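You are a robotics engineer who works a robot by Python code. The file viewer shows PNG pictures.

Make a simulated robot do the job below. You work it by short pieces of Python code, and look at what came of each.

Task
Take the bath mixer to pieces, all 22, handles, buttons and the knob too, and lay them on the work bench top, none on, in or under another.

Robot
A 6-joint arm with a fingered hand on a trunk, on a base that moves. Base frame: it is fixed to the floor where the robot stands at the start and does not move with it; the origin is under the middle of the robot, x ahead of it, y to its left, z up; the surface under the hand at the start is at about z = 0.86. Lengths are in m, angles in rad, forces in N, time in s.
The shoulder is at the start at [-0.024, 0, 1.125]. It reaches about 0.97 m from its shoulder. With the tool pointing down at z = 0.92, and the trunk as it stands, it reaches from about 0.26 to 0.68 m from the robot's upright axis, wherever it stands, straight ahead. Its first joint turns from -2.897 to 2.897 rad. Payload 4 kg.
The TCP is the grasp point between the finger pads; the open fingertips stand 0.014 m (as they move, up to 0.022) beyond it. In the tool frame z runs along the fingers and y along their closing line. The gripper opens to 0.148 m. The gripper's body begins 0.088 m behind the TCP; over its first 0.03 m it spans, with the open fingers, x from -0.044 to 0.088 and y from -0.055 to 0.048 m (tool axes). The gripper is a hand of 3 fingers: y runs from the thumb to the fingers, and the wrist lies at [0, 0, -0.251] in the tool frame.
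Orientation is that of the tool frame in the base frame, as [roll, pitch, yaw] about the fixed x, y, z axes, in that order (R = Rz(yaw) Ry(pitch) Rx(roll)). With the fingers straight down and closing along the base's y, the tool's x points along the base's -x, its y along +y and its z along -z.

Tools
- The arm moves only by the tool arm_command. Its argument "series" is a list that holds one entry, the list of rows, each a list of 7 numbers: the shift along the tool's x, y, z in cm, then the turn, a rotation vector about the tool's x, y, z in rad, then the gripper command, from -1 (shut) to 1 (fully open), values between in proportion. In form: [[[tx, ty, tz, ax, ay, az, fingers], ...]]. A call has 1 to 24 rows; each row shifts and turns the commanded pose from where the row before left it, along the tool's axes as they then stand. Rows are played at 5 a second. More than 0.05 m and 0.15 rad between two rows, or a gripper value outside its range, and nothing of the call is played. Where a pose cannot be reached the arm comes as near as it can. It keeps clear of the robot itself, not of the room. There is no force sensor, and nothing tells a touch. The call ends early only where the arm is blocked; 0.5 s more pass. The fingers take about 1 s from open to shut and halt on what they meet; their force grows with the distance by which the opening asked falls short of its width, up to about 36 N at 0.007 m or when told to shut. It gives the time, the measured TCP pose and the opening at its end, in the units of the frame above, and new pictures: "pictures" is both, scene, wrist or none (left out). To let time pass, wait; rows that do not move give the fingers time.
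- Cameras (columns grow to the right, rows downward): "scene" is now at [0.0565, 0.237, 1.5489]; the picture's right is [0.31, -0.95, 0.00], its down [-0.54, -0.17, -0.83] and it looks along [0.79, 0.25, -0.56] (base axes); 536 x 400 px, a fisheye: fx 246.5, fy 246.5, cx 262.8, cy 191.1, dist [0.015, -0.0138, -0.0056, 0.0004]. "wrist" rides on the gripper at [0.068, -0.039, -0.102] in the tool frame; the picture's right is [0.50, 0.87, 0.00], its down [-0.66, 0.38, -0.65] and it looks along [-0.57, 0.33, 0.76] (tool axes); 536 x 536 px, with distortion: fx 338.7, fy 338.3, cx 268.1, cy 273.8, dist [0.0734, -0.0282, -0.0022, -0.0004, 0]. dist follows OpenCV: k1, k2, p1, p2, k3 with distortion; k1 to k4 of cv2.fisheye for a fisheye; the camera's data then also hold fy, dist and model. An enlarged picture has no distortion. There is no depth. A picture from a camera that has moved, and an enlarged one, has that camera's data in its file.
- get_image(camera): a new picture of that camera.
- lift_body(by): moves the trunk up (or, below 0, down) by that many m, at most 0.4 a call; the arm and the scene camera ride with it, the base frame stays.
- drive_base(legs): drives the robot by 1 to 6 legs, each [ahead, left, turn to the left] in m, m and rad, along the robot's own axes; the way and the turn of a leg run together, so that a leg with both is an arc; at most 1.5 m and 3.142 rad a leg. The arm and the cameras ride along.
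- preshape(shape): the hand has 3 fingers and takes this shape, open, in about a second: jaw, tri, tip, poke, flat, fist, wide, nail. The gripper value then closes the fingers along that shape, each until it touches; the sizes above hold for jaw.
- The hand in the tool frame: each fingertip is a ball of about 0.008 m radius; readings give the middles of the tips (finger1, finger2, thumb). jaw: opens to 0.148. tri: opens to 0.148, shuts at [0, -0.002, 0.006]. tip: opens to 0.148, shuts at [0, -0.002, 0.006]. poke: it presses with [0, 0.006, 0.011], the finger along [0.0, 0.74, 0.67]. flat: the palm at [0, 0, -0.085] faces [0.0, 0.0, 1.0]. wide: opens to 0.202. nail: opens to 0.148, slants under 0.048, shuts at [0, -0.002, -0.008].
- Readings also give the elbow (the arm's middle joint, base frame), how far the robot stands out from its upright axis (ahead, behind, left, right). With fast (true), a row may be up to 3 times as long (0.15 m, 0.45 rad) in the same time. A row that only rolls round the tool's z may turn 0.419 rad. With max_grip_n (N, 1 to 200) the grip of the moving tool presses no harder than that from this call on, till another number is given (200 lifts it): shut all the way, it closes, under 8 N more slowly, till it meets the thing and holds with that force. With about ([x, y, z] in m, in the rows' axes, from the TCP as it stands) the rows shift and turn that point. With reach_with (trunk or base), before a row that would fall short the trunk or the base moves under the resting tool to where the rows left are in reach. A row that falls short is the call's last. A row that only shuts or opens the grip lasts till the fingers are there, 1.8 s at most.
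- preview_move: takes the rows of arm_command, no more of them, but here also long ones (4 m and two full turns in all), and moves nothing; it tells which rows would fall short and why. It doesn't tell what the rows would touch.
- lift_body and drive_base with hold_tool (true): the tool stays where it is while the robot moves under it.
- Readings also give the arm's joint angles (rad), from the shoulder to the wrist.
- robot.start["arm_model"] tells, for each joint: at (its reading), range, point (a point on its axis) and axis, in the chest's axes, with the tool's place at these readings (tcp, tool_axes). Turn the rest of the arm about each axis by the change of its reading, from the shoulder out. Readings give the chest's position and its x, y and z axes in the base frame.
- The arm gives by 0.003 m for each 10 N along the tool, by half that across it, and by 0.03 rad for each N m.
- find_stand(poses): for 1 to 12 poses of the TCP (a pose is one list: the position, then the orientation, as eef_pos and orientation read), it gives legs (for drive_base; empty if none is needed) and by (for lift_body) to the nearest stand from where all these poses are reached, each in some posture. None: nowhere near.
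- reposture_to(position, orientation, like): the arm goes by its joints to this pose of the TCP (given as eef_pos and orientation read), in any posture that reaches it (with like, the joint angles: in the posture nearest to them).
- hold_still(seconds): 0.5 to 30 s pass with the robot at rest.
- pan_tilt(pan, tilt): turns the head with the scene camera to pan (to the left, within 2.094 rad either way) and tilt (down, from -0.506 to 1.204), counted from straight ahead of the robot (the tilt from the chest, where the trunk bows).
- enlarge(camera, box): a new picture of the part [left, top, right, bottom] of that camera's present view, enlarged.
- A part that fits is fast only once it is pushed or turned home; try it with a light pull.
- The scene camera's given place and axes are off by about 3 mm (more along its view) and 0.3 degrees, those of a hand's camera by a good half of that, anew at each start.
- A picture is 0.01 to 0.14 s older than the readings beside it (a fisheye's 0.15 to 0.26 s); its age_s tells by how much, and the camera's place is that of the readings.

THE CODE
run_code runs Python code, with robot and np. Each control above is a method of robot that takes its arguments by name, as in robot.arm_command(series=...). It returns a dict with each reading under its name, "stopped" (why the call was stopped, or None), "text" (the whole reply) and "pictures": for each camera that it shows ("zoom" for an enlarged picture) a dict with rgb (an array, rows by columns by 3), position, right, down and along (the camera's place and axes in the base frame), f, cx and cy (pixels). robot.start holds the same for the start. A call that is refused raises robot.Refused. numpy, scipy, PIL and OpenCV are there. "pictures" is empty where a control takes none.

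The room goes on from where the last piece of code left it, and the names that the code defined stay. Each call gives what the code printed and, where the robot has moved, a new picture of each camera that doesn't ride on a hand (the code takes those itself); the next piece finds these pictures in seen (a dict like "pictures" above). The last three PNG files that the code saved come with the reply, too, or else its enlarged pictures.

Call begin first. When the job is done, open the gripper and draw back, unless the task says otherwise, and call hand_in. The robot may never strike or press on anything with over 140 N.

Request:
begin()

```text
The code runs in /workdir/runs/start0.
time: 0.0
eef_pos: [0.3224, 0.2735, 1.2386]
orientation: [3.14, -0.001, 3.141]
gripper_width: 0.1479
shape: jaw
fingertips: [[0.0711, 0.0407, 0.006], [-0.0706, 0.0407, 0.0059], [-0.0002, -0.0817, 0.0061]]
joint angles: [-0.745, 0.049, 0.0, 1.532, -0.091, 1.463, -0.819]
elbow: [0.0648, 0.0366, 1.4912]
trunk travel left (down, up): [-0.275, 0.042]
robot x, y, heading: [0.0021, -0.0013, -0.004]
stands out: [0.405, 0.278, 0.354, 0.26]
chest position: [-0.0542, -0.0002, 1.1292]
chest axes: [[0.9912, 0.0, -0.1322], [0.0, 1.0, 0.0], [0.1322, 0.0, 0.9912]]
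head pan, tilt: [0.311, 0.599]
at 0 s; pictures: scene
```

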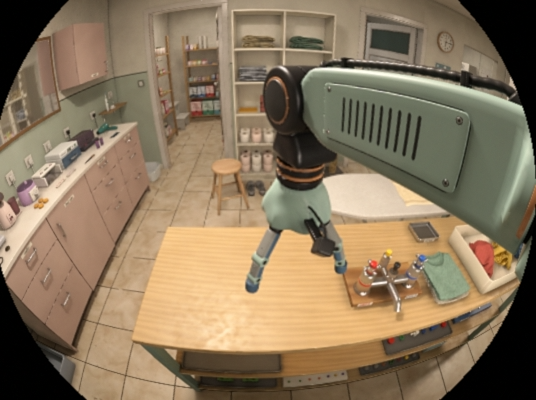

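```python
print(robot.start.keys())
print(robot.start['text'] if 'text' in robot.start else '')
print(robot.start['arm_model'])
r=robot.enlarge(camera='scene', box=[335,230,455,320])
print(r['text'])
r=robot.get_image(camera='wrist')
from PIL import Image
Image.fromarray(r['pictures']['wrist']['rgb']).save('w.png')
r=robot.enlarge(camera='scene', box=[335,230,455,320])
Image.fromarray(r['pictures']['zoom']['rgb']).save('z.png')
print({k:v for k,v in r['pictures']['zoom'].items() if k!='rgb'})
```

```text
dict_keys(['stopped', 'text', 'time', 'eef_pos', 'orientation', 'gripper_width', 'shape', 'fingertips', 'joint angles', 'elbow', 'trunk travel left (down, up)', 'robot x, y, heading', 'stands out', 'chest position', 'chest axes', 'head pan, tilt', 'pictures', 'arm_model'])
time: 0.0
eef_pos: [0.3224, 0.2735, 1.2386]
orientation: [3.14, -0.001, 3.141]
gripper_width: 0.1479
shape: jaw
fingertips: [[0.0711, 0.0407, 0.006], [-0.0706, 0.0407, 0.0059], [-0.0002, -0.0817, 0.0061]]
joint angles: [-0.745, 0.049, 0.0, 1.532, -0.091, 1.463, -0.819]
elbow: [0.0648, 0.0366, 1.4912]
trunk travel left (down, up): [-0.275, 0.042]
robot x, y, heading: [0.0021, -0.0013, -0.004]
stands out: [0.405, 0.278, 0.354, 0.26]
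chest position: [-0.0542, -0.0002, 1.1292]
chest axes: [[0.9912, 0.0, -0.1322], [0.0, 1.0, 0.0], [0.1322, 0.0, 0.9912]]
head pan, tilt: [0.311, 0.599]
{'at': [-0.74595, 0.04852, 0.0, 1.53257, -0.09076, 1.46293, -0.81926], 'range': [[-2.86234, 2.86234], [-1.46608, 2.05949], [0.0, 0.0], [0.03491, 2.56563], [-2.86234, 2.86234], [-2.00713, 2.00713], [-3.00197, 3.00197]], 'point': [[0.03, 0.0, -0.1675], [0.03, 0.0, 0.0], [0.034, 0.0037, 0.1122], [0.0712, 0.0381, 0.3721], [0.1527, 0.1134, 0.409], [0.3253, 0.2729, 0.4066], [0.3346, 0.2729, 0.3372]], 'axis': [[0.0, 0.0, -1.0], [-0.6787, 0.7344, 0.0], [0.0, 0.0, 0.0], [-0.6787, 0.7344, 0.0], [0.7344, 0.6787, -0.0103], [-0.6766, 0.7307, -0.0906], [0.1327, 0.0, -0.9912]], 'slides': [False, False, False, False, False, False, False], 'tcp': [0.3586, 0.2729, 0.1581], 'tool_axes': [[-0.9912, 0.0002, -0.1327], [0.0002, 1.0, 0.0], [0.1327, 0.0, -0.9912]]}
2.61 times; it has an f, cx and cy of its own
{'position': array([0.0565, 0.237 , 1.5489]), 'right': array([ 0.3064, -0.9519,  0.    ]), 'down': array([-0.5368, -0.1728, -0.8258]), 'along': array([ 0.7861,  0.2531, -0.564 ]), 'f': 643.1, 'cx': -195.5, 'cy': -30.0, 'age_s': 0.161}
at 0 s; pictures: w.png, z.png
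```

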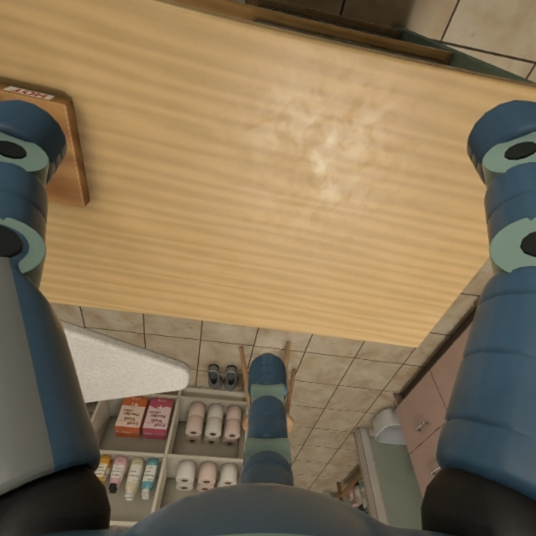

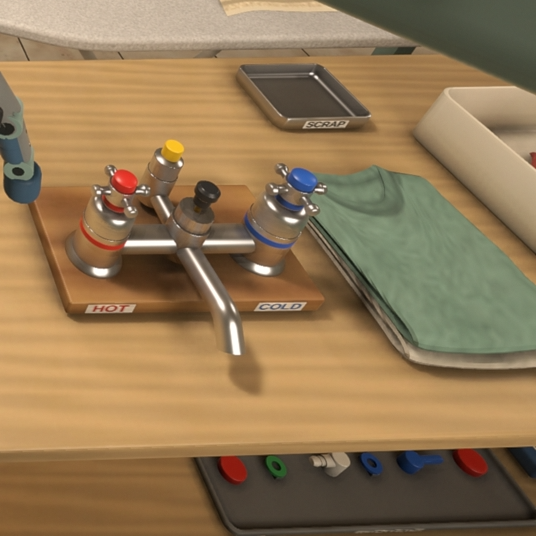

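```python
from PIL import Image
def save(p,n): Image.fromarray(p['rgb'] if isinstance(p,dict) else p).save(n)
r=robot.enlarge(camera='scene', box=[350,245,435,320]); save(r['pictures']['zoom'],'z1.png'); print(r['text'])
r=robot.enlarge(camera='scene', box=[300,200,536,400]); save(r['pictures']['zoom'],'z2.png')
r=robot.enlarge(camera='scene', box=[120,200,360,400]); save(r['pictures']['zoom'],'z3.png')
print({k:v for k,v in robot.start['pictures']['scene'].items() if k!='rgb'})
r=robot.get_image(camera='wrist')
print({k:v for k,v in r['pictures']['wrist'].items() if k!='rgb'})
```

```text
3.77 times; it has an f, cx and cy of its own
{'position': array([0.0565, 0.237 , 1.5489]), 'right': array([ 0.3064, -0.9519,  0.    ]), 'down': array([-0.5368, -0.1728, -0.8258]), 'along': array([ 0.7861,  0.2531, -0.564 ]), 'f': 246.5, 'cx': 262.8, 'cy': 191.1, 'fy': 246.5, 'dist': array([ 0.015 , -0.0138, -0.0056,  0.0004]), 'model': 'fisheye', 'age_s': 0.161}
{'position': array([0.2539, 0.2349, 1.3407]), 'right': array([-4.989e-01,  8.666e-01,  2.000e-04]), 'down': array([0.6557, 0.3774, 0.654 ]), 'along': array([ 0.5668,  0.3264, -0.7565]), 'f': 338.7, 'cx': 268.1, 'cy': 273.8, 'fy': 338.3, 'dist': array([ 0.0734, -0.0282, -0.0022, -0.0004,  0.    ]), 'model': 'radial', 'age_s': 0.124}
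at 0 s; pictures: z1.png, z2.png, z3.png
```

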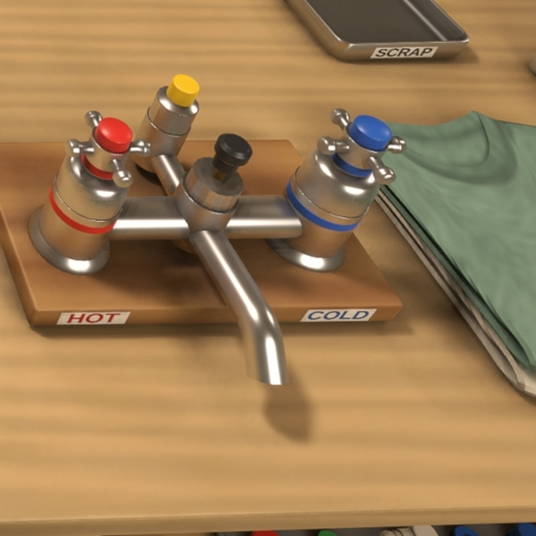

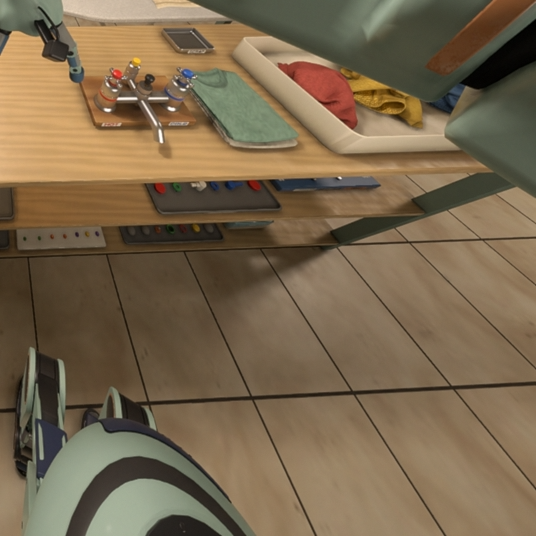

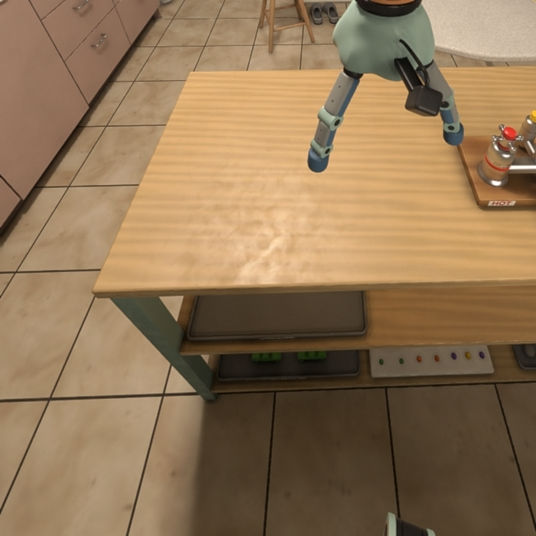

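```python
import cv2, time
from scipy.spatial.transform import Rotation as Rot
np.set_printoptions(precision=4, suppress=True)
def ray(p,u,v):
    f=p['f']; fy=p.get('fy',f)
    if 'dist' in p and p.get('dist') is not None:
        K=np.array([[f,0,p['cx']],[0,fy,p['cy']],[0,0,1.]])
        pt=np.array([[[u,v]]],float)
        if p.get('model')=='fisheye': x,y=cv2.fisheye.undistortPoints(pt,K,np.array(p['dist'],float))[0,0]
        else: x,y=cv2.undistortPoints(pt,K,np.array(p['dist'],float))[0,0]
    else: x,y=(u-p['cx'])/f,(v-p['cy'])/fy
    d=x*np.array(p['right'])+y*np.array(p['down'])+np.array(p['along'])
    return np.array(p['position']), d/np.linalg.norm(d)
def onz(p,u,v,z):
    o,d=ray(p,u,v); return o+d*(z-o[2])/d[2]
def proj(p,X):
    X=np.atleast_2d(np.array(X,float))-np.array(p['position'])
    c=np.stack([X@np.array(p['right']),X@np.array(p['down']),X@np.array(p['along'])],1)
    f=p['f']; fy=p.get('fy',f)
    K=np.array([[f,0,p['cx']],[0,fy,p['cy']],[0,0,1.]])
    if 'dist' in p and p.get('dist') is not None:
        if p.get('model')=='fisheye': uv=cv2.fisheye.projectPoints(c[None],np.zeros(3),np.zeros(3),K,np.array(p['dist'],float))[0][0]
        else: uv=cv2.projectPoints(c,np.zeros(3),np.zeros(3),K,np.array(p['dist'],float))[0][:,0]
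    else: uv=np.stack([c[:,0]/c[:,2]*f+p['cx'],c[:,1]/c[:,2]*fy+p['cy']],1)
    return uv
def tri(obs):
    A=np.zeros((3,3));b=np.zeros(3);rs=[]
    for p,u,v in obs:
        o,d=ray(p,u,v); M=np.eye(3)-np.outer(d,d); A+=M;b+=M@o; rs.append((o,M))
    X=np.linalg.solve(A,b)
    return X,[float(np.round(np.linalg.norm(M@(X-o)),4)) for o,M in rs]
def zoom(cam,box,name=None):
    p=robot.enlarge(camera=cam,box=[int(round(b)) for b in box])['pictures']['zoom']
    if name: save(p,name)
    return p
s0=robot.start['pictures']['scene']
z1=zoom('scene',[350,245,435,320])
for n,(u,v,z) in dict(bl=(30,330,.86),br=(400,320,.86),hotbase=(70,240,.88),coldbase=(310,240,.88),red=(114,132,.98),blue=(370,130,.98),knob=(233,146,.98),yel=(183,85,.96),edge=(268,520,.86)).items():
    print(n,onz(z1,u,v,z))
for uv in [(168,227),(132,340),(440,216)]: print(onz(s0,*uv,.86))
```

```text
bl [0.4807 0.0815 0.86  ]
br [ 0.5726 -0.1799  0.86  ]
hotbase [0.5509 0.0556 0.88  ]
coldbase [ 0.6079 -0.1216  0.88  ]
red [0.578  0.0478 0.98  ]
blue [ 0.6378 -0.132   0.98  ]
knob [ 0.5913 -0.0333  0.98  ]
yel [ 0.6621 -0.0154  0.96  ]
edge [ 0.4015 -0.0596  0.86  ]
[0.6333 0.8487 0.86  ]
[0.148  0.6761 0.86  ]
[ 1.0794 -0.3849  0.86  ]
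at 0 s; pictures: 009_zoom.png
```

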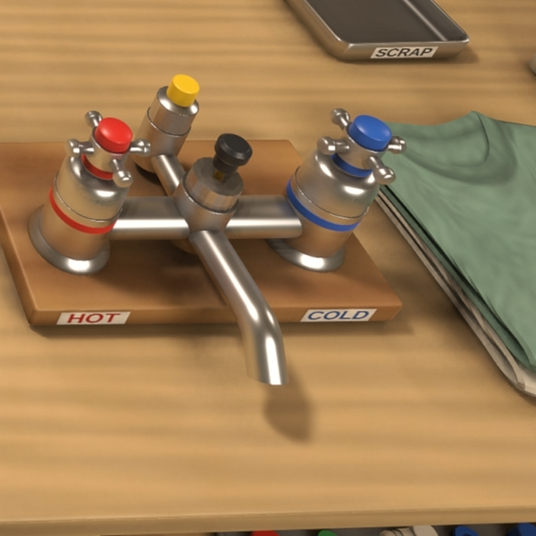

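```python
S={'r':robot.start,'g':1.0}
def upd(r):
    S['r']=r
    if r.get('stopped'): print('STOPPED:',r['stopped'])
    return r
def pose():
    r=S['r']; return np.array(r['eef_pos'],float), Rot.from_euler('xyz',r['orientation']).as_matrix()
D0=np.diag([-1.,1,-1])
def Rz(a): return Rot.from_euler('z',a).as_matrix()
def Rdown(psi): return Rz(psi)@D0
def cur_psi():
    p,R=pose(); M=R@D0.T; a=np.arctan2(M[1,0]-M[0,1],M[0,0]+M[1,1])
    q=S['r']['joint angles']; est=-q[0]-q[6]-1.564+S['r']['robot x, y, heading'][2]
    return a+2*np.pi*np.round((est-a)/(2*np.pi))
def mkrows(p0,R0,way,step=0.04,astep=0.14):
    rows=[]
    for (p1,R1,g) in way:
        rv=Rot.from_matrix(R0.T@R1).as_rotvec()
        n=int(max(1,np.ceil(np.linalg.norm(p1-p0)/step),np.ceil(np.linalg.norm(rv)/astep)))
        dR=Rot.from_rotvec(rv/n).as_matrix(); R=R0.copy()
        for i in range(n):
            t=R.T@((p1-p0)/n)*100
            rows.append([*map(float,t),*map(float,rv/n),float(g)]); R=R@dR
        p0,R0=p1,R1
    return rows
def play(rows,**kw):
    r=None
    for i in range(0,len(rows),24):
        r=upd(robot.arm_command(series=[rows[i:i+24]],**kw))
        if r.get('stopped'): break
    return r
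def st():
    p,R=pose(); r=S['r']
    print('t',r['time'],'p',p,'psi %.3f'%cur_psi(),'tilt',R[:2,2],'w',r['gripper_width'],'q',r['joint angles'])
def goto(p=None,psi=None,g=None,step=0.04,astep=0.14,R=None,**kw):
    p0,R0=pose()
    if g is None: g=S['g']
    S['g']=g
    p=p0 if p is None else np.array(p,float)
    if R is not None: way=[(p,R,g)]
    else:
        a0=cur_psi(); psi=a0 if psi is None else psi
        k=int(max(1,np.ceil(abs(psi-a0)/2.5)))
        way=[(p0+(p-p0)*(i+1)/k,Rdown(a0+(psi-a0)*(i+1)/k),g) for i in range(k)]
    return play(mkrows(p0,R0,way,step,astep),**kw)
def wrist(name=None):
    p=robot.get_image(camera='wrist')['pictures']['wrist']
    if name: save(p,name)
    return p
def scene(name=None):
    p=robot.get_image(camera='scene')['pictures']['scene']
    if name: save(p,name)
    return p
r=goto([0.45,-0.07,1.16],psi=-0.2); print(r['text']); st()
w1=wrist('w1.png')
```

```text
time: 2.5
eef_pos: [0.4488, -0.0695, 1.1627]
orientation: [-3.141, -0.004, 2.943]
gripper_width: 0.1479
shape: jaw
fingertips: [[0.0711, 0.0407, 0.006], [-0.0706, 0.0407, 0.0059], [-0.0002, -0.0817, 0.0061]]
joint angles: [0.161, 0.141, 0.0, 1.59, 0.023, 1.283, -1.536]
elbow: [0.1119, -0.0138, 1.4744]
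joints allow a turn about the tool's z of: [4.538, -1.396]
trunk travel left (down, up): [-0.275, 0.042]
robot x, y, heading: [0.0021, -0.0013, -0.004]
stands out: [0.538, 0.278, 0.354, 0.26]
chest position: [-0.0542, -0.0001, 1.1292]
chest axes: [[0.9912, 0.0, -0.1322], [0.0, 1.0, -0.0001], [0.1322, 0.0001, 0.9912]]
head pan, tilt: [0.311, 0.599]
t 2.5 p [ 0.4488 -0.0695  1.1627] psi -0.199 tilt [-0.004   0.0002] w 0.1479 q [0.161, 0.141, 0.0, 1.59, 0.023, 1.283, -1.536]
at 2 s; pictures: scene, w1.png
```

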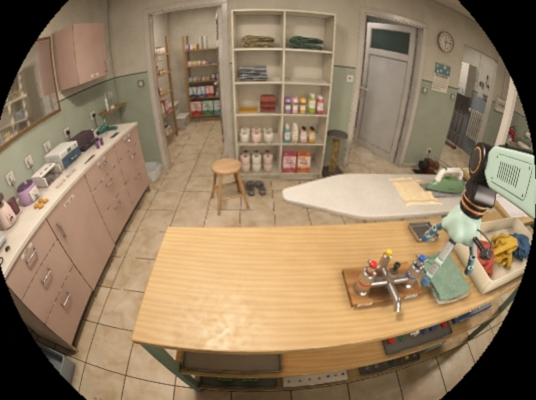

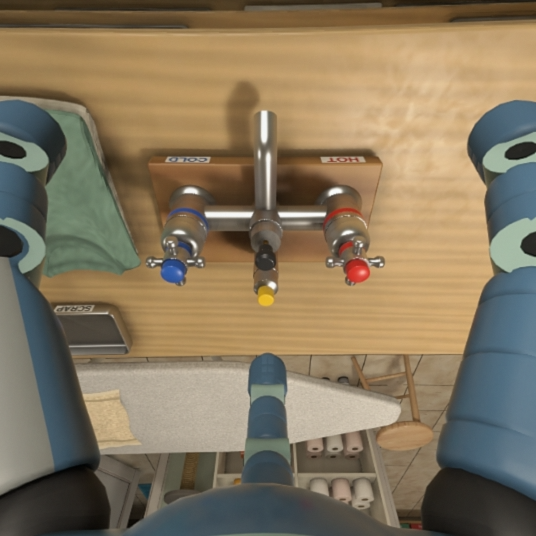

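```python
def flip(p):
    q=dict(p); q['rgb']=np.ascontiguousarray(p['rgb'][::-1,::-1]); H,W=q['rgb'].shape[:2]
    q['right']=-np.array(p['right']); q['down']=-np.array(p['down']); q['cx']=W-1-p['cx']; q['cy']=H-1-p['cy']
    if p.get('dist') is not None:
        d=np.array(p['dist'],float); d[2:4]*=-1; q['dist']=d
    return q
def wrist(name=None):
    p=robot.get_image(camera='wrist')['pictures']['wrist']; S['wraw']=p
    q=flip(p)
    if name: save(q,name)
    return q
def wz(X,half=45,name=None,fresh=True):
    # enlarged upright wrist picture around world point X
    if fresh: wrist()
    u,v=proj(S['wraw'],X)[0]
    u=min(max(u,half),536-half); v=min(max(v,half),536-half)
    q=flip(zoom('wrist',[u-half,v-half,u+half,v+half]))
    if name: save(q,name)
    return q
def sz(X,half=27,name=None):
    s=scene(); u,v=proj(s,X)[0]
    u=min(max(u,half),536-half); v=min(max(v,half),400-half)
    return zoom('scene',[u-half,v-half,u+half,v+half],name)
for n,a,b in [('red',(114,132),(358,270)),('blue',(370,130),(174,270)),('knob',(233,146),(266,260)),('yel',(183,85),(266,297))]:
    print(n,tri([(z1,*a),(w1,*b)]))
a=wz([0.575,0.05,0.95],60,'a.png'); b=wz([0.635,-0.13,0.95],60,'b.png'); c=wz([0.62,-0.03,0.94],60,'c.png')
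```

```text
red (array([0.55  , 0.0581, 1.0109]), [0.0002, 0.0002])
blue (array([ 0.6076, -0.1126,  1.0101]), [0.0004, 0.0004])
knob (array([ 0.5796, -0.0271,  0.9932]), [0.0005, 0.0005])
yel (array([ 0.6414, -0.0065,  0.981 ]), [0.0006, 0.0006])
at 2 s; pictures: a.png, b.png, c.png
```

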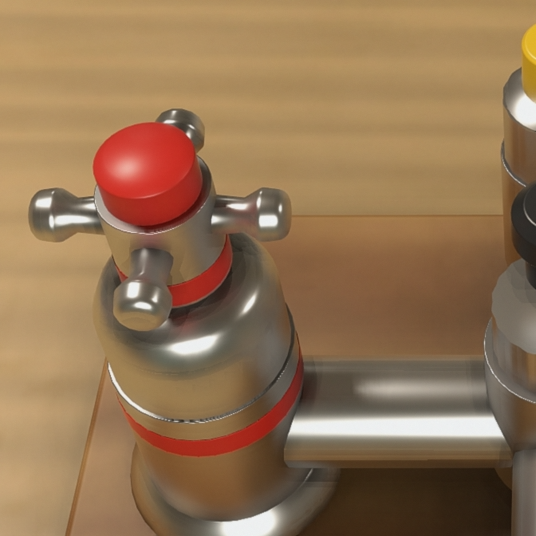

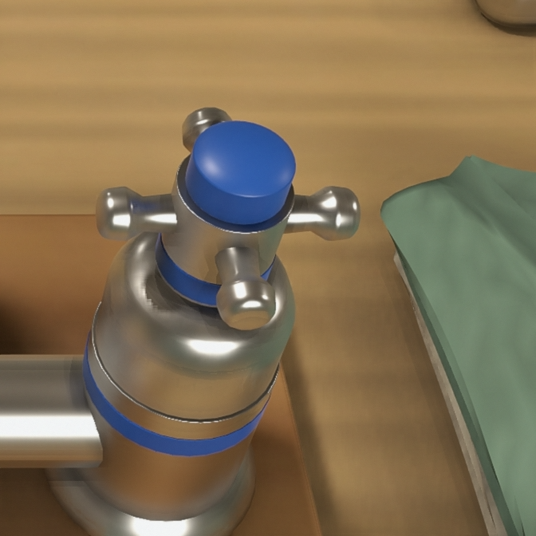

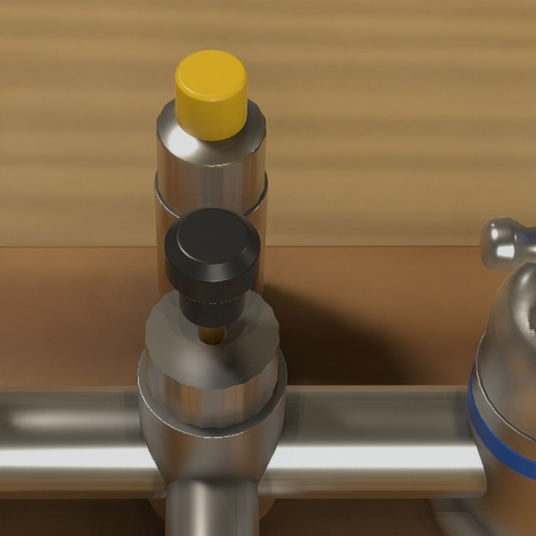

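```python
HOT=np.array([0.55,0.0581]); COLD=np.array([0.6076,-0.1126]); DIV=np.array([0.5796,-0.0271]); YEL=np.array([0.6414,-0.0065])
def P(xy,z): return np.array([xy[0],xy[1],z])
goto(P(HOT+[-0.06,-0.02],1.05),psi=-0.2); st()
a1=wz(P(HOT,0.98),75,'a.png'); wa1=wrist('w.png')
goto(P(HOT+[-0.02,0.06],1.05),psi=-1.77); st()
a2=wz(P(HOT,0.98),75,'b.png')
```

```text
t 3.9 p [0.4916 0.0387 1.0475] psi -0.200 tilt [ 0.0036 -0.0024] w 0.1479 q [-0.079, 0.332, 0.0, 1.649, -0.016, 1.026, -1.286]
t 6.7 p [0.5314 0.1152 1.0513] psi -1.775 tilt [-0.0006  0.0001] w 0.1479 q [-0.216, 0.456, 0.0, 1.433, -0.033, 1.122, 0.431]
at 7 s; pictures: scene, a.png, w.png, b.png
```

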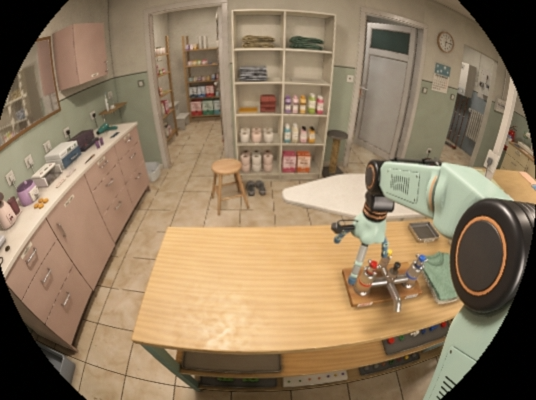

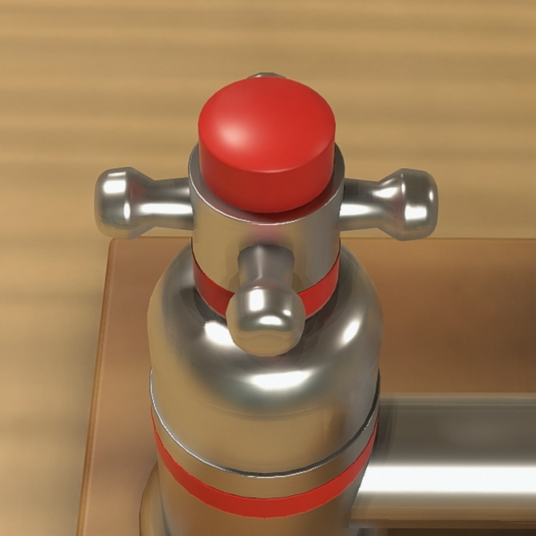

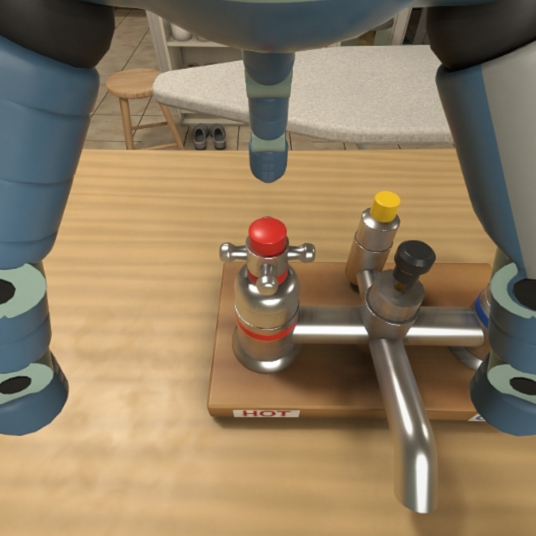

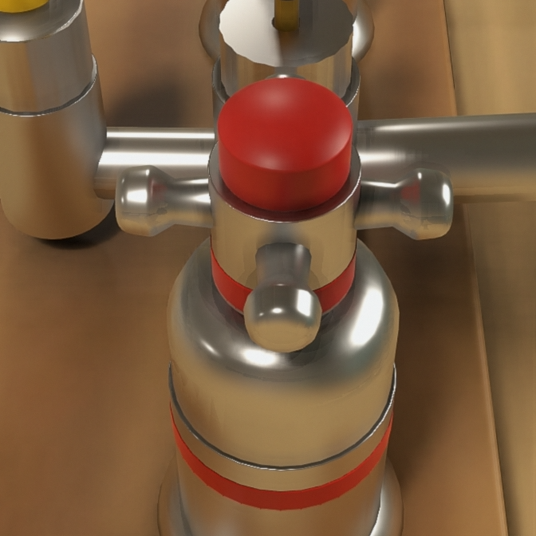

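```python
def circ(p,c,r,n=72):
    t=np.linspace(0,2*np.pi,n); return proj(p,np.stack([c[0]+r*np.cos(t),c[1]+r*np.sin(t),c[2]+0*t],1))
def over(p,cs,name):
    im=p['rgb'].copy()
    for c,r in cs:
        uv=circ(p,c,r)
        for u,v in uv[::2]: cv2.circle(im,(int(round(u)),int(round(v))),1,(0,255,0),-1)
    save(im,name)
def fitc(obs,x0):
    # obs: list of (pic,[(u,v),...]) points on a level circle; returns x,y,z,r
    from scipy.optimize import least_squares
    def f(x):
        return [np.linalg.norm(onz(p,u,v,x[2])[:2]-x[:2])-x[3] for p,pts in obs for u,v in pts]
    s=least_squares(f,x0,x_scale=0.001); return s.x,np.abs(s.fun).max()
def rim(p,xy,ul,ur,near):
    # radius and height of a level circle on the axis xy from its left/right extreme pixels and its nearest point
    def dist(u,v):
        o,d=ray(p,u,v); n=np.array([-d[1],d[0]])/np.hypot(d[0],d[1]); return n@(np.array(xy)-o[:2])
    a,b=dist(*ul),dist(*ur); r=abs(a-b)/2
    o,d=ray(p,*near); h=np.hypot(d[0],d[1]); s=(np.array(xy)-o[:2])@d[:2]/h; off=dist(*near)
    s-=np.sqrt(max(r*r-off*off,0)); return dict(d=round(2*r,4),z=round(o[2]+d[2]*s/h,4),off=round((a+b)/2,4))
X,e=tri([(a1,267,124),(a2,285,124)]); print(X,e); HOT=X[:2]
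print('btn top',rim(a1,HOT,(198,124),(336,124),(267,171)))
print('btn bot',rim(a1,HOT,(200,165),(334,165),(267,212)))
print('hub top',rim(a1,HOT,(189,168),(345,168),(267,224)))
print('hub bot',rim(a1,HOT,(194,268),(340,268),(267,324)))
print('shroud bot',rim(a1,HOT,(151,375),(380,375),(267,473)))
print('shroud bot',rim(a2,HOT,(170,375),(396,375),(283,467)))
print('spoke',tri([(a1,266,322),(a2,436,203)]),tri([(a1,115,203),(a2,282,320)]))
```

```text
[0.5474 0.0577 1.0179] [0.0005, 0.0005]
btn top {'d': np.float64(0.0212), 'z': np.float64(1.019), 'off': np.float64(0.0003)}
btn bot {'d': np.float64(0.0214), 'z': np.float64(1.01), 'off': np.float64(0.0003)}
hub top {'d': np.float64(0.0249), 'z': np.float64(1.0092), 'off': np.float64(0.0003)}
hub bot {'d': np.float64(0.0256), 'z': np.float64(0.9842), 'off': np.float64(0.0005)}
shroud bot {'d': np.float64(0.0444), 'z': np.float64(0.9511), 'off': np.float64(0.0004)}
shroud bot {'d': np.float64(0.0455), 'z': np.float64(0.9489), 'off': np.float64(0.0003)}
spoke (array([0.5232, 0.05  , 1.0001]), [0.0011, 0.0011]) (array([0.54  , 0.0817, 0.9992]), [0.0003, 0.0003])
at 7 s; pictures: none, as the robot has not moved
```

```python
goto(P(HOT+[-0.02,0.06],1.10),psi=-1.0)
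def grip(g,n=1,**kw):
    S['g']=g
    return play([[0,0,0,0,0,0,float(g)]]*n,**kw)
CAL={}
for sh in ['jaw','tri','tip','nail']:
    upd(robot.preshape(shape=sh)); CAL[sh]=[]
    print(sh)
    for g in [1,0.5,0,-0.25,-0.4,-0.55,-0.7,-0.85,-1]:
        r=grip(g,2); CAL[sh].append((g,r['gripper_width'],np.array(r['fingertips'])))
        print(g,r['gripper_width'],r['fingertips'])
        if g==-0.7 and sh in('jaw','tip','nail'): wrist(sh+'.png')
print(S['r']['time'])
```

```text
jaw
1 0.1479 [[0.0711, 0.0407, 0.006], [-0.0706, 0.0407, 0.0059], [-0.0002, -0.0817, 0.0061]]
0.5 0.1089 [[0.0549, 0.0322, 0.006], [-0.0551, 0.0318, 0.0048], [0.0003, -0.0636, 0.0056]]
0 0.0728 [[0.0392, 0.0218, 0.0064], [-0.039, 0.0216, 0.0056], [-0.0009, -0.0452, 0.0055]]
-0.25 0.0555 [[0.0292, 0.0168, 0.0058], [-0.0298, 0.0162, 0.0058], [0.0012, -0.0354, 0.0054]]
-0.4 0.043 [[0.0253, 0.0155, 0.006], [-0.0269, 0.0143, 0.0056], [-0.0003, -0.0302, 0.0055]]
-0.55 0.0319 [[0.017, 0.0095, 0.0046], [-0.0171, 0.0102, 0.0045], [0.0003, -0.0217, 0.005]]
-0.7 0.0216 [[0.0163, 0.0094, 0.0063], [-0.0152, 0.0094, 0.0059], [-0.0001, -0.0192, 0.0059]]
-0.85 0.0092 [[0.0112, 0.0061, 0.0056], [-0.0105, 0.0059, 0.0067], [0.0, -0.014, 0.0062]]
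-1 0.0 [[0.0049, 0.004, 0.006], [-0.0054, 0.004, 0.006], [-0.0007, -0.0043, 0.0055]]
tri
1 0.1475 [[0.0708, 0.041, 0.0058], [-0.0708, 0.0406, 0.0064], [0.0002, -0.0821, 0.0059]]
0.5 0.1074 [[0.0549, 0.0318, 0.006], [-0.0543, 0.0309, 0.0055], [-0.0002, -0.0625, 0.0063]]
0 0.0735 [[0.0386, 0.023, 0.0062], [-0.0385, 0.0223, 0.0054], [-0.001, -0.0447, 0.0052]]
-0.25 0.0537 [[0.031, 0.0171, 0.0061], [-0.0316, 0.0178, 0.0065], [-0.0006, -0.0349, 0.006]]
-0.4 0.0414 [[0.0228, 0.0125, 0.0041], [-0.021, 0.0115, 0.0033], [0.0008, -0.0256, 0.0052]]
-0.55 0.0315 [[0.0196, 0.0111, 0.005], [-0.0203, 0.0116, 0.0059], [-0.0005, -0.0247, 0.0062]]
-0.7 0.0219 [[0.0168, 0.0093, 0.0049], [-0.0162, 0.009, 0.0059], [0.0, -0.0195, 0.0063]]
-0.85 0.011 [[0.0111, 0.0072, 0.006], [-0.011, 0.007, 0.0065], [-0.0005, -0.0134, 0.0064]]
-1 0.0 [[0.0046, 0.0044, 0.006], [-0.0054, 0.0039, 0.0049], [-0.0003, -0.0052, 0.0056]]
tip
1 0.1473 [[0.0708, 0.0412, 0.0057], [-0.0708, 0.041, 0.0059], [0.0004, -0.0825, 0.0055]]
0.5 0.1069 [[0.0533, 0.032, 0.0056], [-0.0541, 0.0308, 0.0058], [0.0, -0.0627, 0.0059]]
0 0.0736 [[0.039, 0.022, 0.0064], [-0.039, 0.023, 0.0059], [-0.0002, -0.0446, 0.0059]]
-0.25 0.0558 [[0.0301, 0.017, 0.0059], [-0.0309, 0.017, 0.0053], [-0.0001, -0.036, 0.0056]]
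-0.4 0.044 [[0.026, 0.0153, 0.0056], [-0.0259, 0.0147, 0.0066], [0.0003, -0.0293, 0.0064]]
-0.55 0.0326 [[0.02, 0.0116, 0.0065], [-0.0195, 0.0111, 0.006], [-0.0001, -0.0246, 0.0048]]
-0.7 0.0226 [[0.0142, 0.0082, 0.0047], [-0.0142, 0.0082, 0.0054], [-0.0004, -0.0187, 0.0057]]
-0.85 0.0106 [[0.011, 0.0058, 0.0056], [-0.0115, 0.0074, 0.0062], [0.0001, -0.0123, 0.0063]]
-1 0.0 [[0.0049, 0.0026, 0.0048], [-0.0055, 0.0028, 0.0046], [0.0006, -0.0048, 0.0053]]
nail
1 0.1478 [[0.071, 0.0412, 0.0058], [-0.0714, 0.041, 0.0051], [0.0002, -0.0821, 0.006]]
0.5 0.1077 [[0.0538, 0.0318, 0.0062], [-0.0544, 0.0316, 0.006], [0.0006, -0.0622, 0.0064]]
0 0.0713 [[0.0369, 0.0222, 0.0058], [-0.0369, 0.0215, 0.0065], [0.0005, -0.0434, 0.0052]]
-0.25 0.0541 [[0.0284, 0.0167, -0.0045], [-0.0278, 0.0155, -0.0041], [0.0002, -0.0352, -0.0041]]
-0.4 0.0471 [[0.0253, 0.0149, -0.009], [-0.0261, 0.0156, -0.0077], [0.0, -0.0301, -0.0083]]
-0.55 0.032 [[0.0204, 0.0127, -0.0081], [-0.0206, 0.0113, -0.0086], [0.0005, -0.0249, -0.0086]]
-0.7 0.0219 [[0.0162, 0.0101, -0.008], [-0.0162, 0.01, -0.0086], [-0.0004, -0.019, -0.0087]]
-0.85 0.0108 [[0.0103, 0.0063, -0.0091], [-0.0099, 0.0058, -0.0088], [0.0001, -0.0132, -0.009]]
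-1 0.0 [[0.0046, 0.0038, -0.009], [-0.0049, 0.0034, -0.009], [-0.0003, -0.0058, -0.0092]]
53.3
at 53 s; pictures: scene, jaw.png, tip.png, nail.png
```

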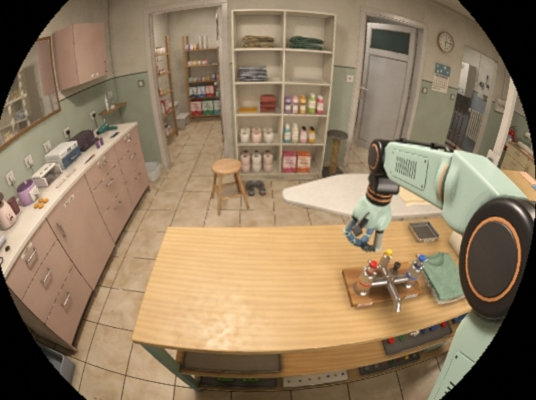

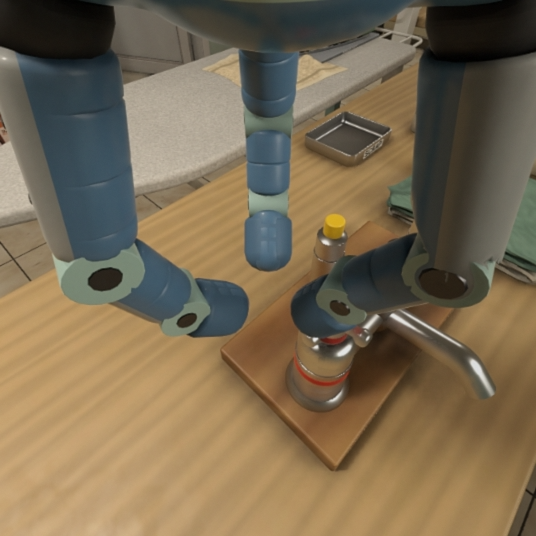

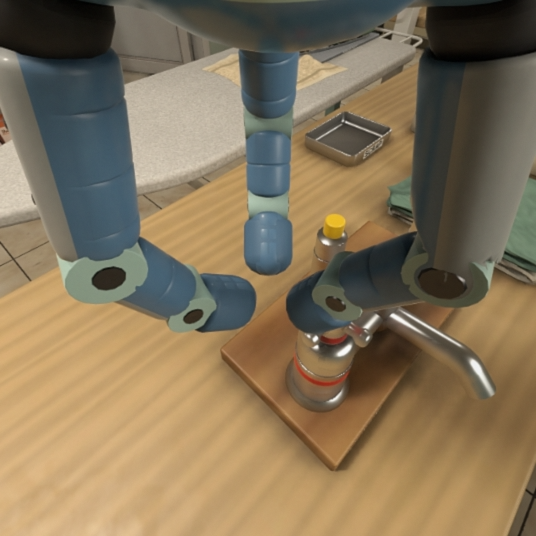

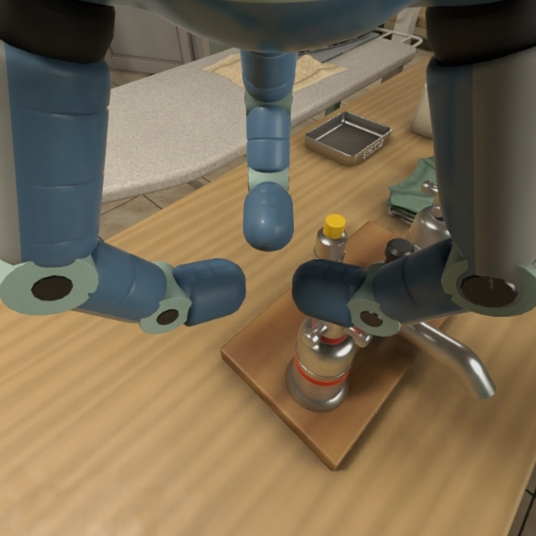

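```python
upd(robot.preshape(shape='tri')); S['g']=1
def G(w): return float(np.clip(w/0.074-1,-1,1))
goto(P(HOT,1.06),psi=-0.2,g=G(0.036)); st()
for i in range(3):
    goto(P(HOT,1.04),psi=-0.2); st()
for i in range(2):
    play([[0,0,0,0,0,0,S['g']]]); st()
w=wrist('w.png'); a=wz(P(HOT,1.01),90)
over(a,[(P(HOT,1.018),0.0107),(P(HOT,1.009),0.0125)],'a.png')
```

```text
t 56.2 p [0.5462 0.0551 1.0592] psi -0.196 tilt [-0.0009 -0.0045] w 0.0504 q [-0.105, 0.464, 0.0, 1.388, -0.021, 1.159, -1.262]
t 57.1 p [0.5474 0.0578 1.0411] psi -0.200 tilt [-0.0026  0.0022] w 0.0364 q [-0.105, 0.485, 0.0, 1.407, -0.012, 1.121, -1.264]
t 57.5 p [0.547  0.0569 1.0384] psi -0.200 tilt [-0.0026  0.0022] w 0.0364 q [-0.105, 0.487, 0.0, 1.41, -0.012, 1.115, -1.264]
t 58.2 p [0.5472 0.0594 1.0418] psi -0.208 tilt [0.0021 0.0002] w 0.0364 q [-0.108, 0.483, 0.0, 1.41, -0.017, 1.114, -1.25]
t 58.4 p [0.5474 0.0593 1.0417] psi -0.208 tilt [0.0021 0.0002] w 0.0364 q [-0.106, 0.483, 0.0, 1.41, -0.017, 1.114, -1.251]
t 58.7 p [0.5474 0.0593 1.0416] psi -0.208 tilt [0.0021 0.0002] w 0.0364 q [-0.106, 0.483, 0.0, 1.41, -0.017, 1.114, -1.251]
at 59 s; pictures: scene, w.png, a.png
```

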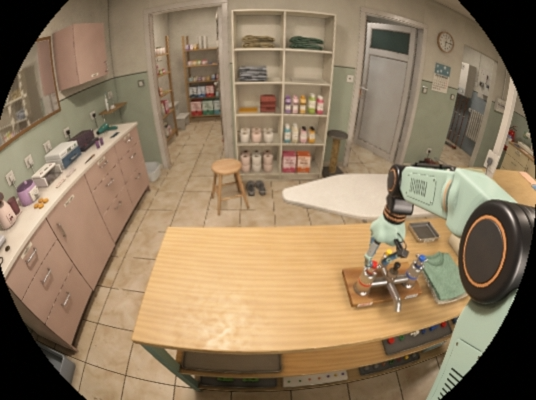

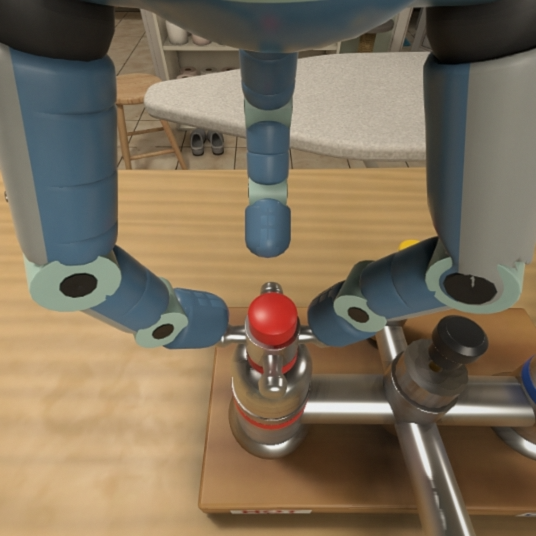

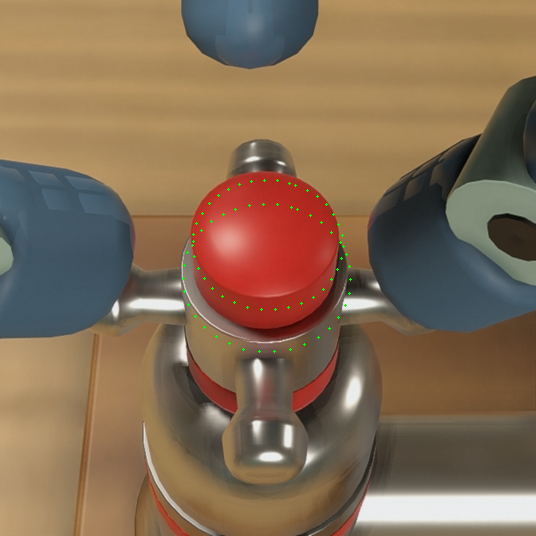

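```python
p,R=pose(); S['cp']=p.copy(); S['cR']=R.copy(); S['psi']=cur_psi()
def sync(k=1.0):
    p,R=pose()
    S['cp']=S['cp']+k*(p-S['cp'])
    S['cR']=S['cR']@Rot.from_rotvec(k*Rot.from_matrix(S['cR'].T@R).as_rotvec()).as_matrix()
    if k==1: S['psi']=cur_psi()
def goto(p=None,psi=None,g=None,step=0.04,astep=0.14,R=None,k=0.25,**kw):
    p0,R0=S['cp'],S['cR']
    if g is None: g=S['g']
    S['g']=g
    p=p0.copy() if p is None else np.array(p,float)
    if R is not None: way=[(p,R,g)]
    else:
        a0=S['psi']; psi=a0 if psi is None else psi
        n=int(max(1,np.ceil(abs(psi-a0)/2.5)))
        way=[(p0+(p-p0)*(i+1)/n,Rdown(a0+(psi-a0)*(i+1)/n),g) for i in range(n)]
        S['psi']=psi
    r=play(mkrows(p0,R0,way,step,astep),**kw)
    S['cp'],S['cR']=way[-1][0].copy(),way[-1][1].copy()
    if r.get('stopped'): sync(1); print(r['text']); raise RuntimeError('stopped')
    e=pose()[0]-S['cp']
    if k and np.linalg.norm(e)<0.006: sync(k)
    elif np.linalg.norm(e)>=0.006: print('large error',e)
    S['goal']=p.copy()
    return r
def up(dz,step=0.004,k=0,**kw): return goto(S['goal']+[0,0,dz],step=step,k=k,**kw)
def st(tag=''):
    p,R=pose(); r=S['r']
    print(tag,'t',r['time'],'p',p,'err',np.round((p-S['cp'])*1000,1),'psi %.3f'%cur_psi(),'tilt',np.round(R[:2,2],3),'w',r['gripper_width'],'q7',r['joint angles'][6])
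def tips():
    print('tips',S['r']['fingertips'])
goto(P(HOT,1.03),psi=-0.2); st()
goto(P(HOT,1.0215),step=0.005); st()
grip(-1,1,max_grip_n=15); st(); tips()
a=wz(P(HOT,1.01),90,'a.png')
up(0.006,step=0.002); st(); tips()
b=wz(P(HOT,1.01),90,'b.png')
```

```text
t 59.3 p [0.5475 0.0573 1.0287] err [ 0.1 -0.3 -1. ] psi -0.198 tilt [0.002 0.   ] w 0.0364 q7 -1.262
 t 60.0 p [0.5481 0.0575 1.0213] err [ 0.5 -0.1 -0.2] psi -0.198 tilt [ 0.003 -0.   ] w 0.0364 q7 -1.262
 t 61.3 p [0.5481 0.0575 1.0214] err [ 0.5 -0.1 -0.1] psi -0.198 tilt [ 0.003 -0.   ] w 0.0176 q7 -1.262
tips [[0.0128, 0.0085, 0.0059], [-0.0154, 0.0087, 0.0061], [-0.0004, -0.0173, 0.0063]]
 t 62.6 p [0.5478 0.0575 1.0269] err [ 0.4 -0.2 -0.6] psi -0.198 tilt [ 0.003 -0.   ] w 0.0181 q7 -1.262
tips [[0.0119, 0.007, 0.005], [-0.0149, 0.0081, 0.0061], [0.0001, -0.017, 0.0051]]
at 63 s; pictures: scene, a.png, b.png
```

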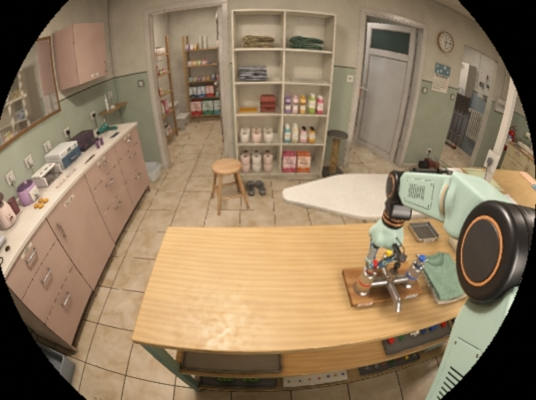

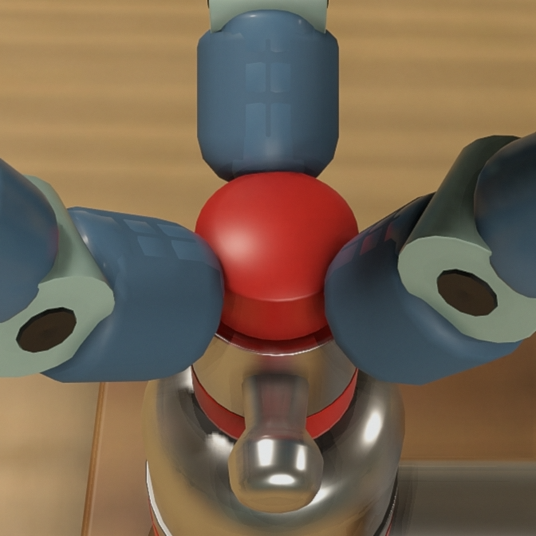

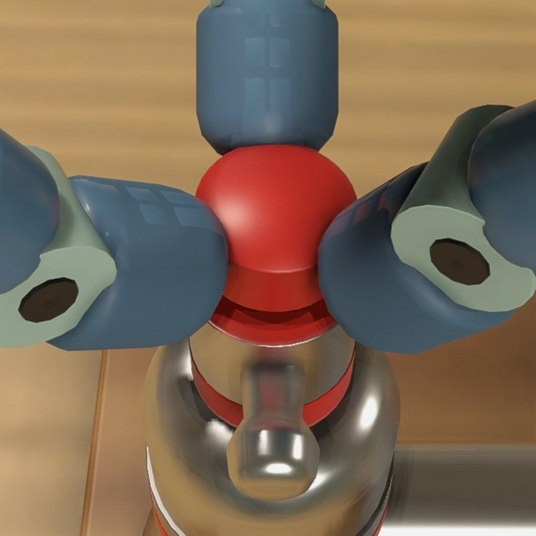

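```python
up(0.03,step=0.008); st()
a=wz(P(HOT,1.03),100,'a.png')
goto(P(HOT+[-0.028,-0.01],1.08)); st()
b=wz(P(HOT,1.005),45,'b.png')
c=sz(S['cp'],27,'c.png')
```

```text
t 63.8 p [0.5482 0.0582 1.0563] err [ 0.8  0.5 -1.2] psi -0.198 tilt [ 0.003 -0.   ] w 0.0181 q7 -1.262
 t 64.5 p [0.5186 0.0481 1.0792] err [-0.6  0.3 -0.6] psi -0.198 tilt [0.002 0.001] w 0.0181 q7 -1.272
at 64 s; pictures: scene, a.png, b.png, c.png
```

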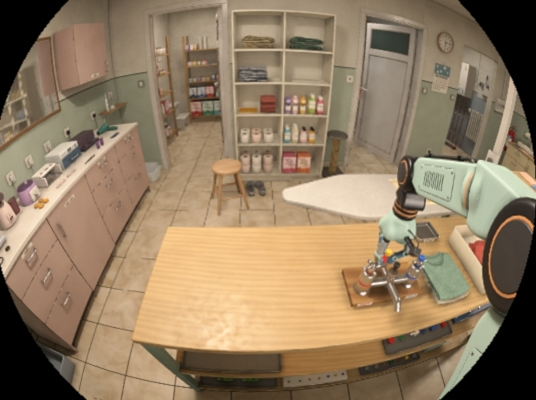

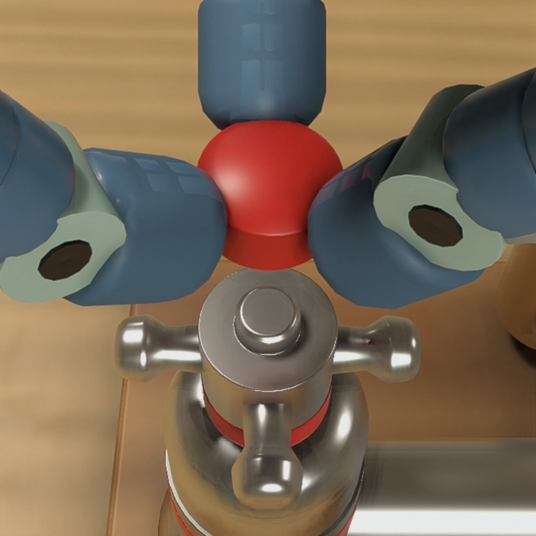

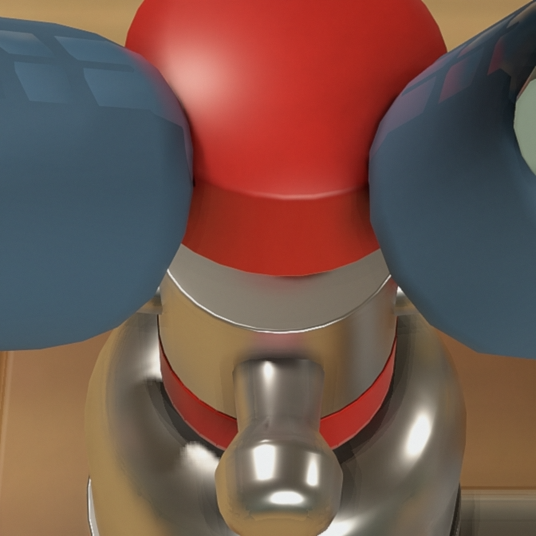

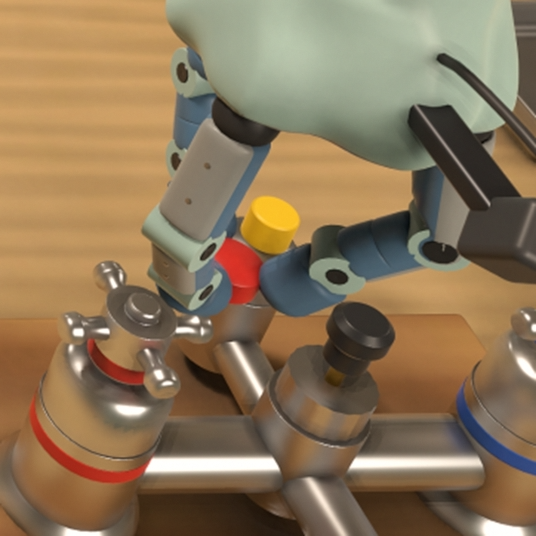

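```python
TH=0.3254
def B(a,b): return np.array([a*np.cos(TH)-b*np.sin(TH),a*np.sin(TH)+b*np.cos(TH)])
def toB(p): return np.array([p[0]*np.cos(TH)+p[1]*np.sin(TH),-p[0]*np.sin(TH)+p[1]*np.cos(TH)])
goto(P(B(0.44,0.28),1.08),psi=0.0)
goto(P(B(0.44,0.30),0.95)); st(); t1=wrist('a.png')
goto(P(B(0.43,0.40),0.95)); st(); t2=wrist('b.png')
def ortho(p,c,z,half=0.05,n=200):
    g=np.linspace(-half,half,n); A,Bb=np.meshgrid(-g,-g,indexing='ij')
    xy=np.array(c)[:,None]+np.stack([A.ravel()*np.cos(TH)-Bb.ravel()*np.sin(TH),A.ravel()*np.sin(TH)+Bb.ravel()*np.cos(TH)])
    uv=proj(p,np.stack([xy[0],xy[1],np.full(n*n,z)],1)).reshape(n,n,2).astype(np.float32)
    return cv2.remap(p['rgb'],uv[...,0],uv[...,1],cv2.INTER_LINEAR)
print(toB(HOT),toB(COLD))
```

```text
t 68.4 p [0.3224 0.4254 0.9484] err [ 1.   0.4 -1.2] psi 0.002 tilt [-0.001 -0.001] w 0.0175 q7 -0.585
 t 69.5 p [0.2784 0.5165 0.9487] err [-0.9  0.  -1. ] psi -0.001 tilt [-0.002 -0.002] w 0.0172 q7 -0.438
[ 0.5371 -0.1204] [ 0.5397 -0.3009]
at 69 s; pictures: scene, a.png, b.png
```

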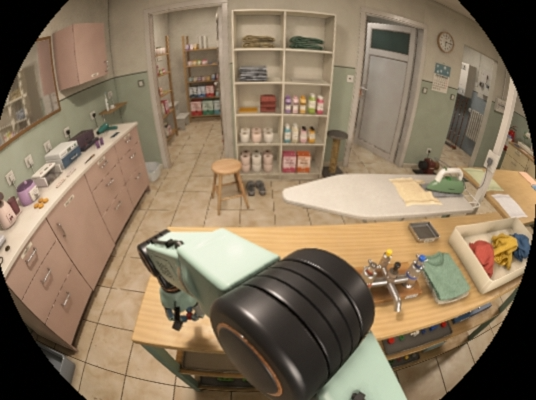

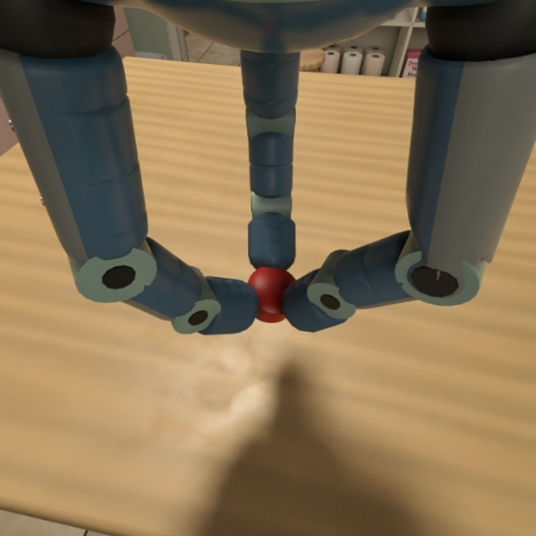

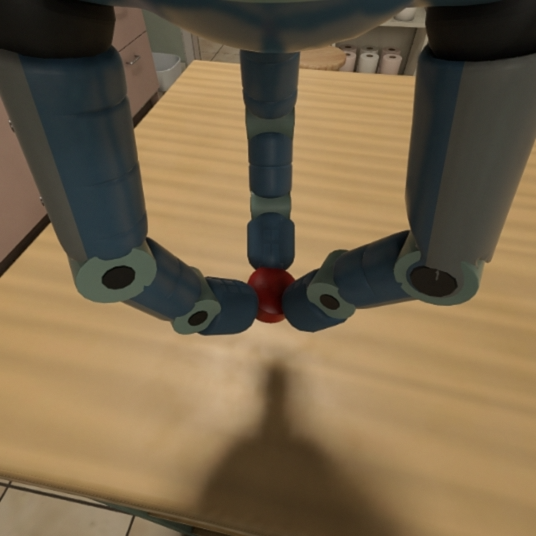

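```python
print(tri([(t1,125,57),(t2,196,60),(s0,168,227)]))
goto(P(B(0.50,0.25),0.97),psi=-0.2); t3=wrist()
goto(P(B(0.58,0.25),0.97)); t4=wrist()
from scipy.ndimage import gaussian_filter
def hp(im):
    g=im.astype(float).mean(2); return gaussian_filter(g,1.5)/gaussian_filter(g,14)-1
for c in [B(0.555,0.16),B(0.555,0.34)]:
    res=[]
    for z in np.arange(0.845,0.875,0.001):
        A=hp(ortho(t3,c,z,0.035,140))[15:-15,15:-15];Bq=hp(ortho(t4,c,z,0.035,140))[15:-15,15:-15]
        res.append((np.corrcoef(A.ravel(),Bq.ravel())[0,1],z))
    print(np.round(sorted(res)[-3:],3))
save(np.hstack([ortho(t3,B(.58,.25),.86,.15,400),ortho(t4,B(.58,.25),.86,.15,400)]),'a.png')
```

```text
(array([0.6336, 0.8429, 0.8623]), [0.001, 0.0033, 0.0043])
[[0.064 0.853]
 [0.067 0.851]
 [0.068 0.852]]
[[0.045 0.875]
 [0.047 0.846]
 [0.053 0.845]]
at 72 s; pictures: scene, a.png
```

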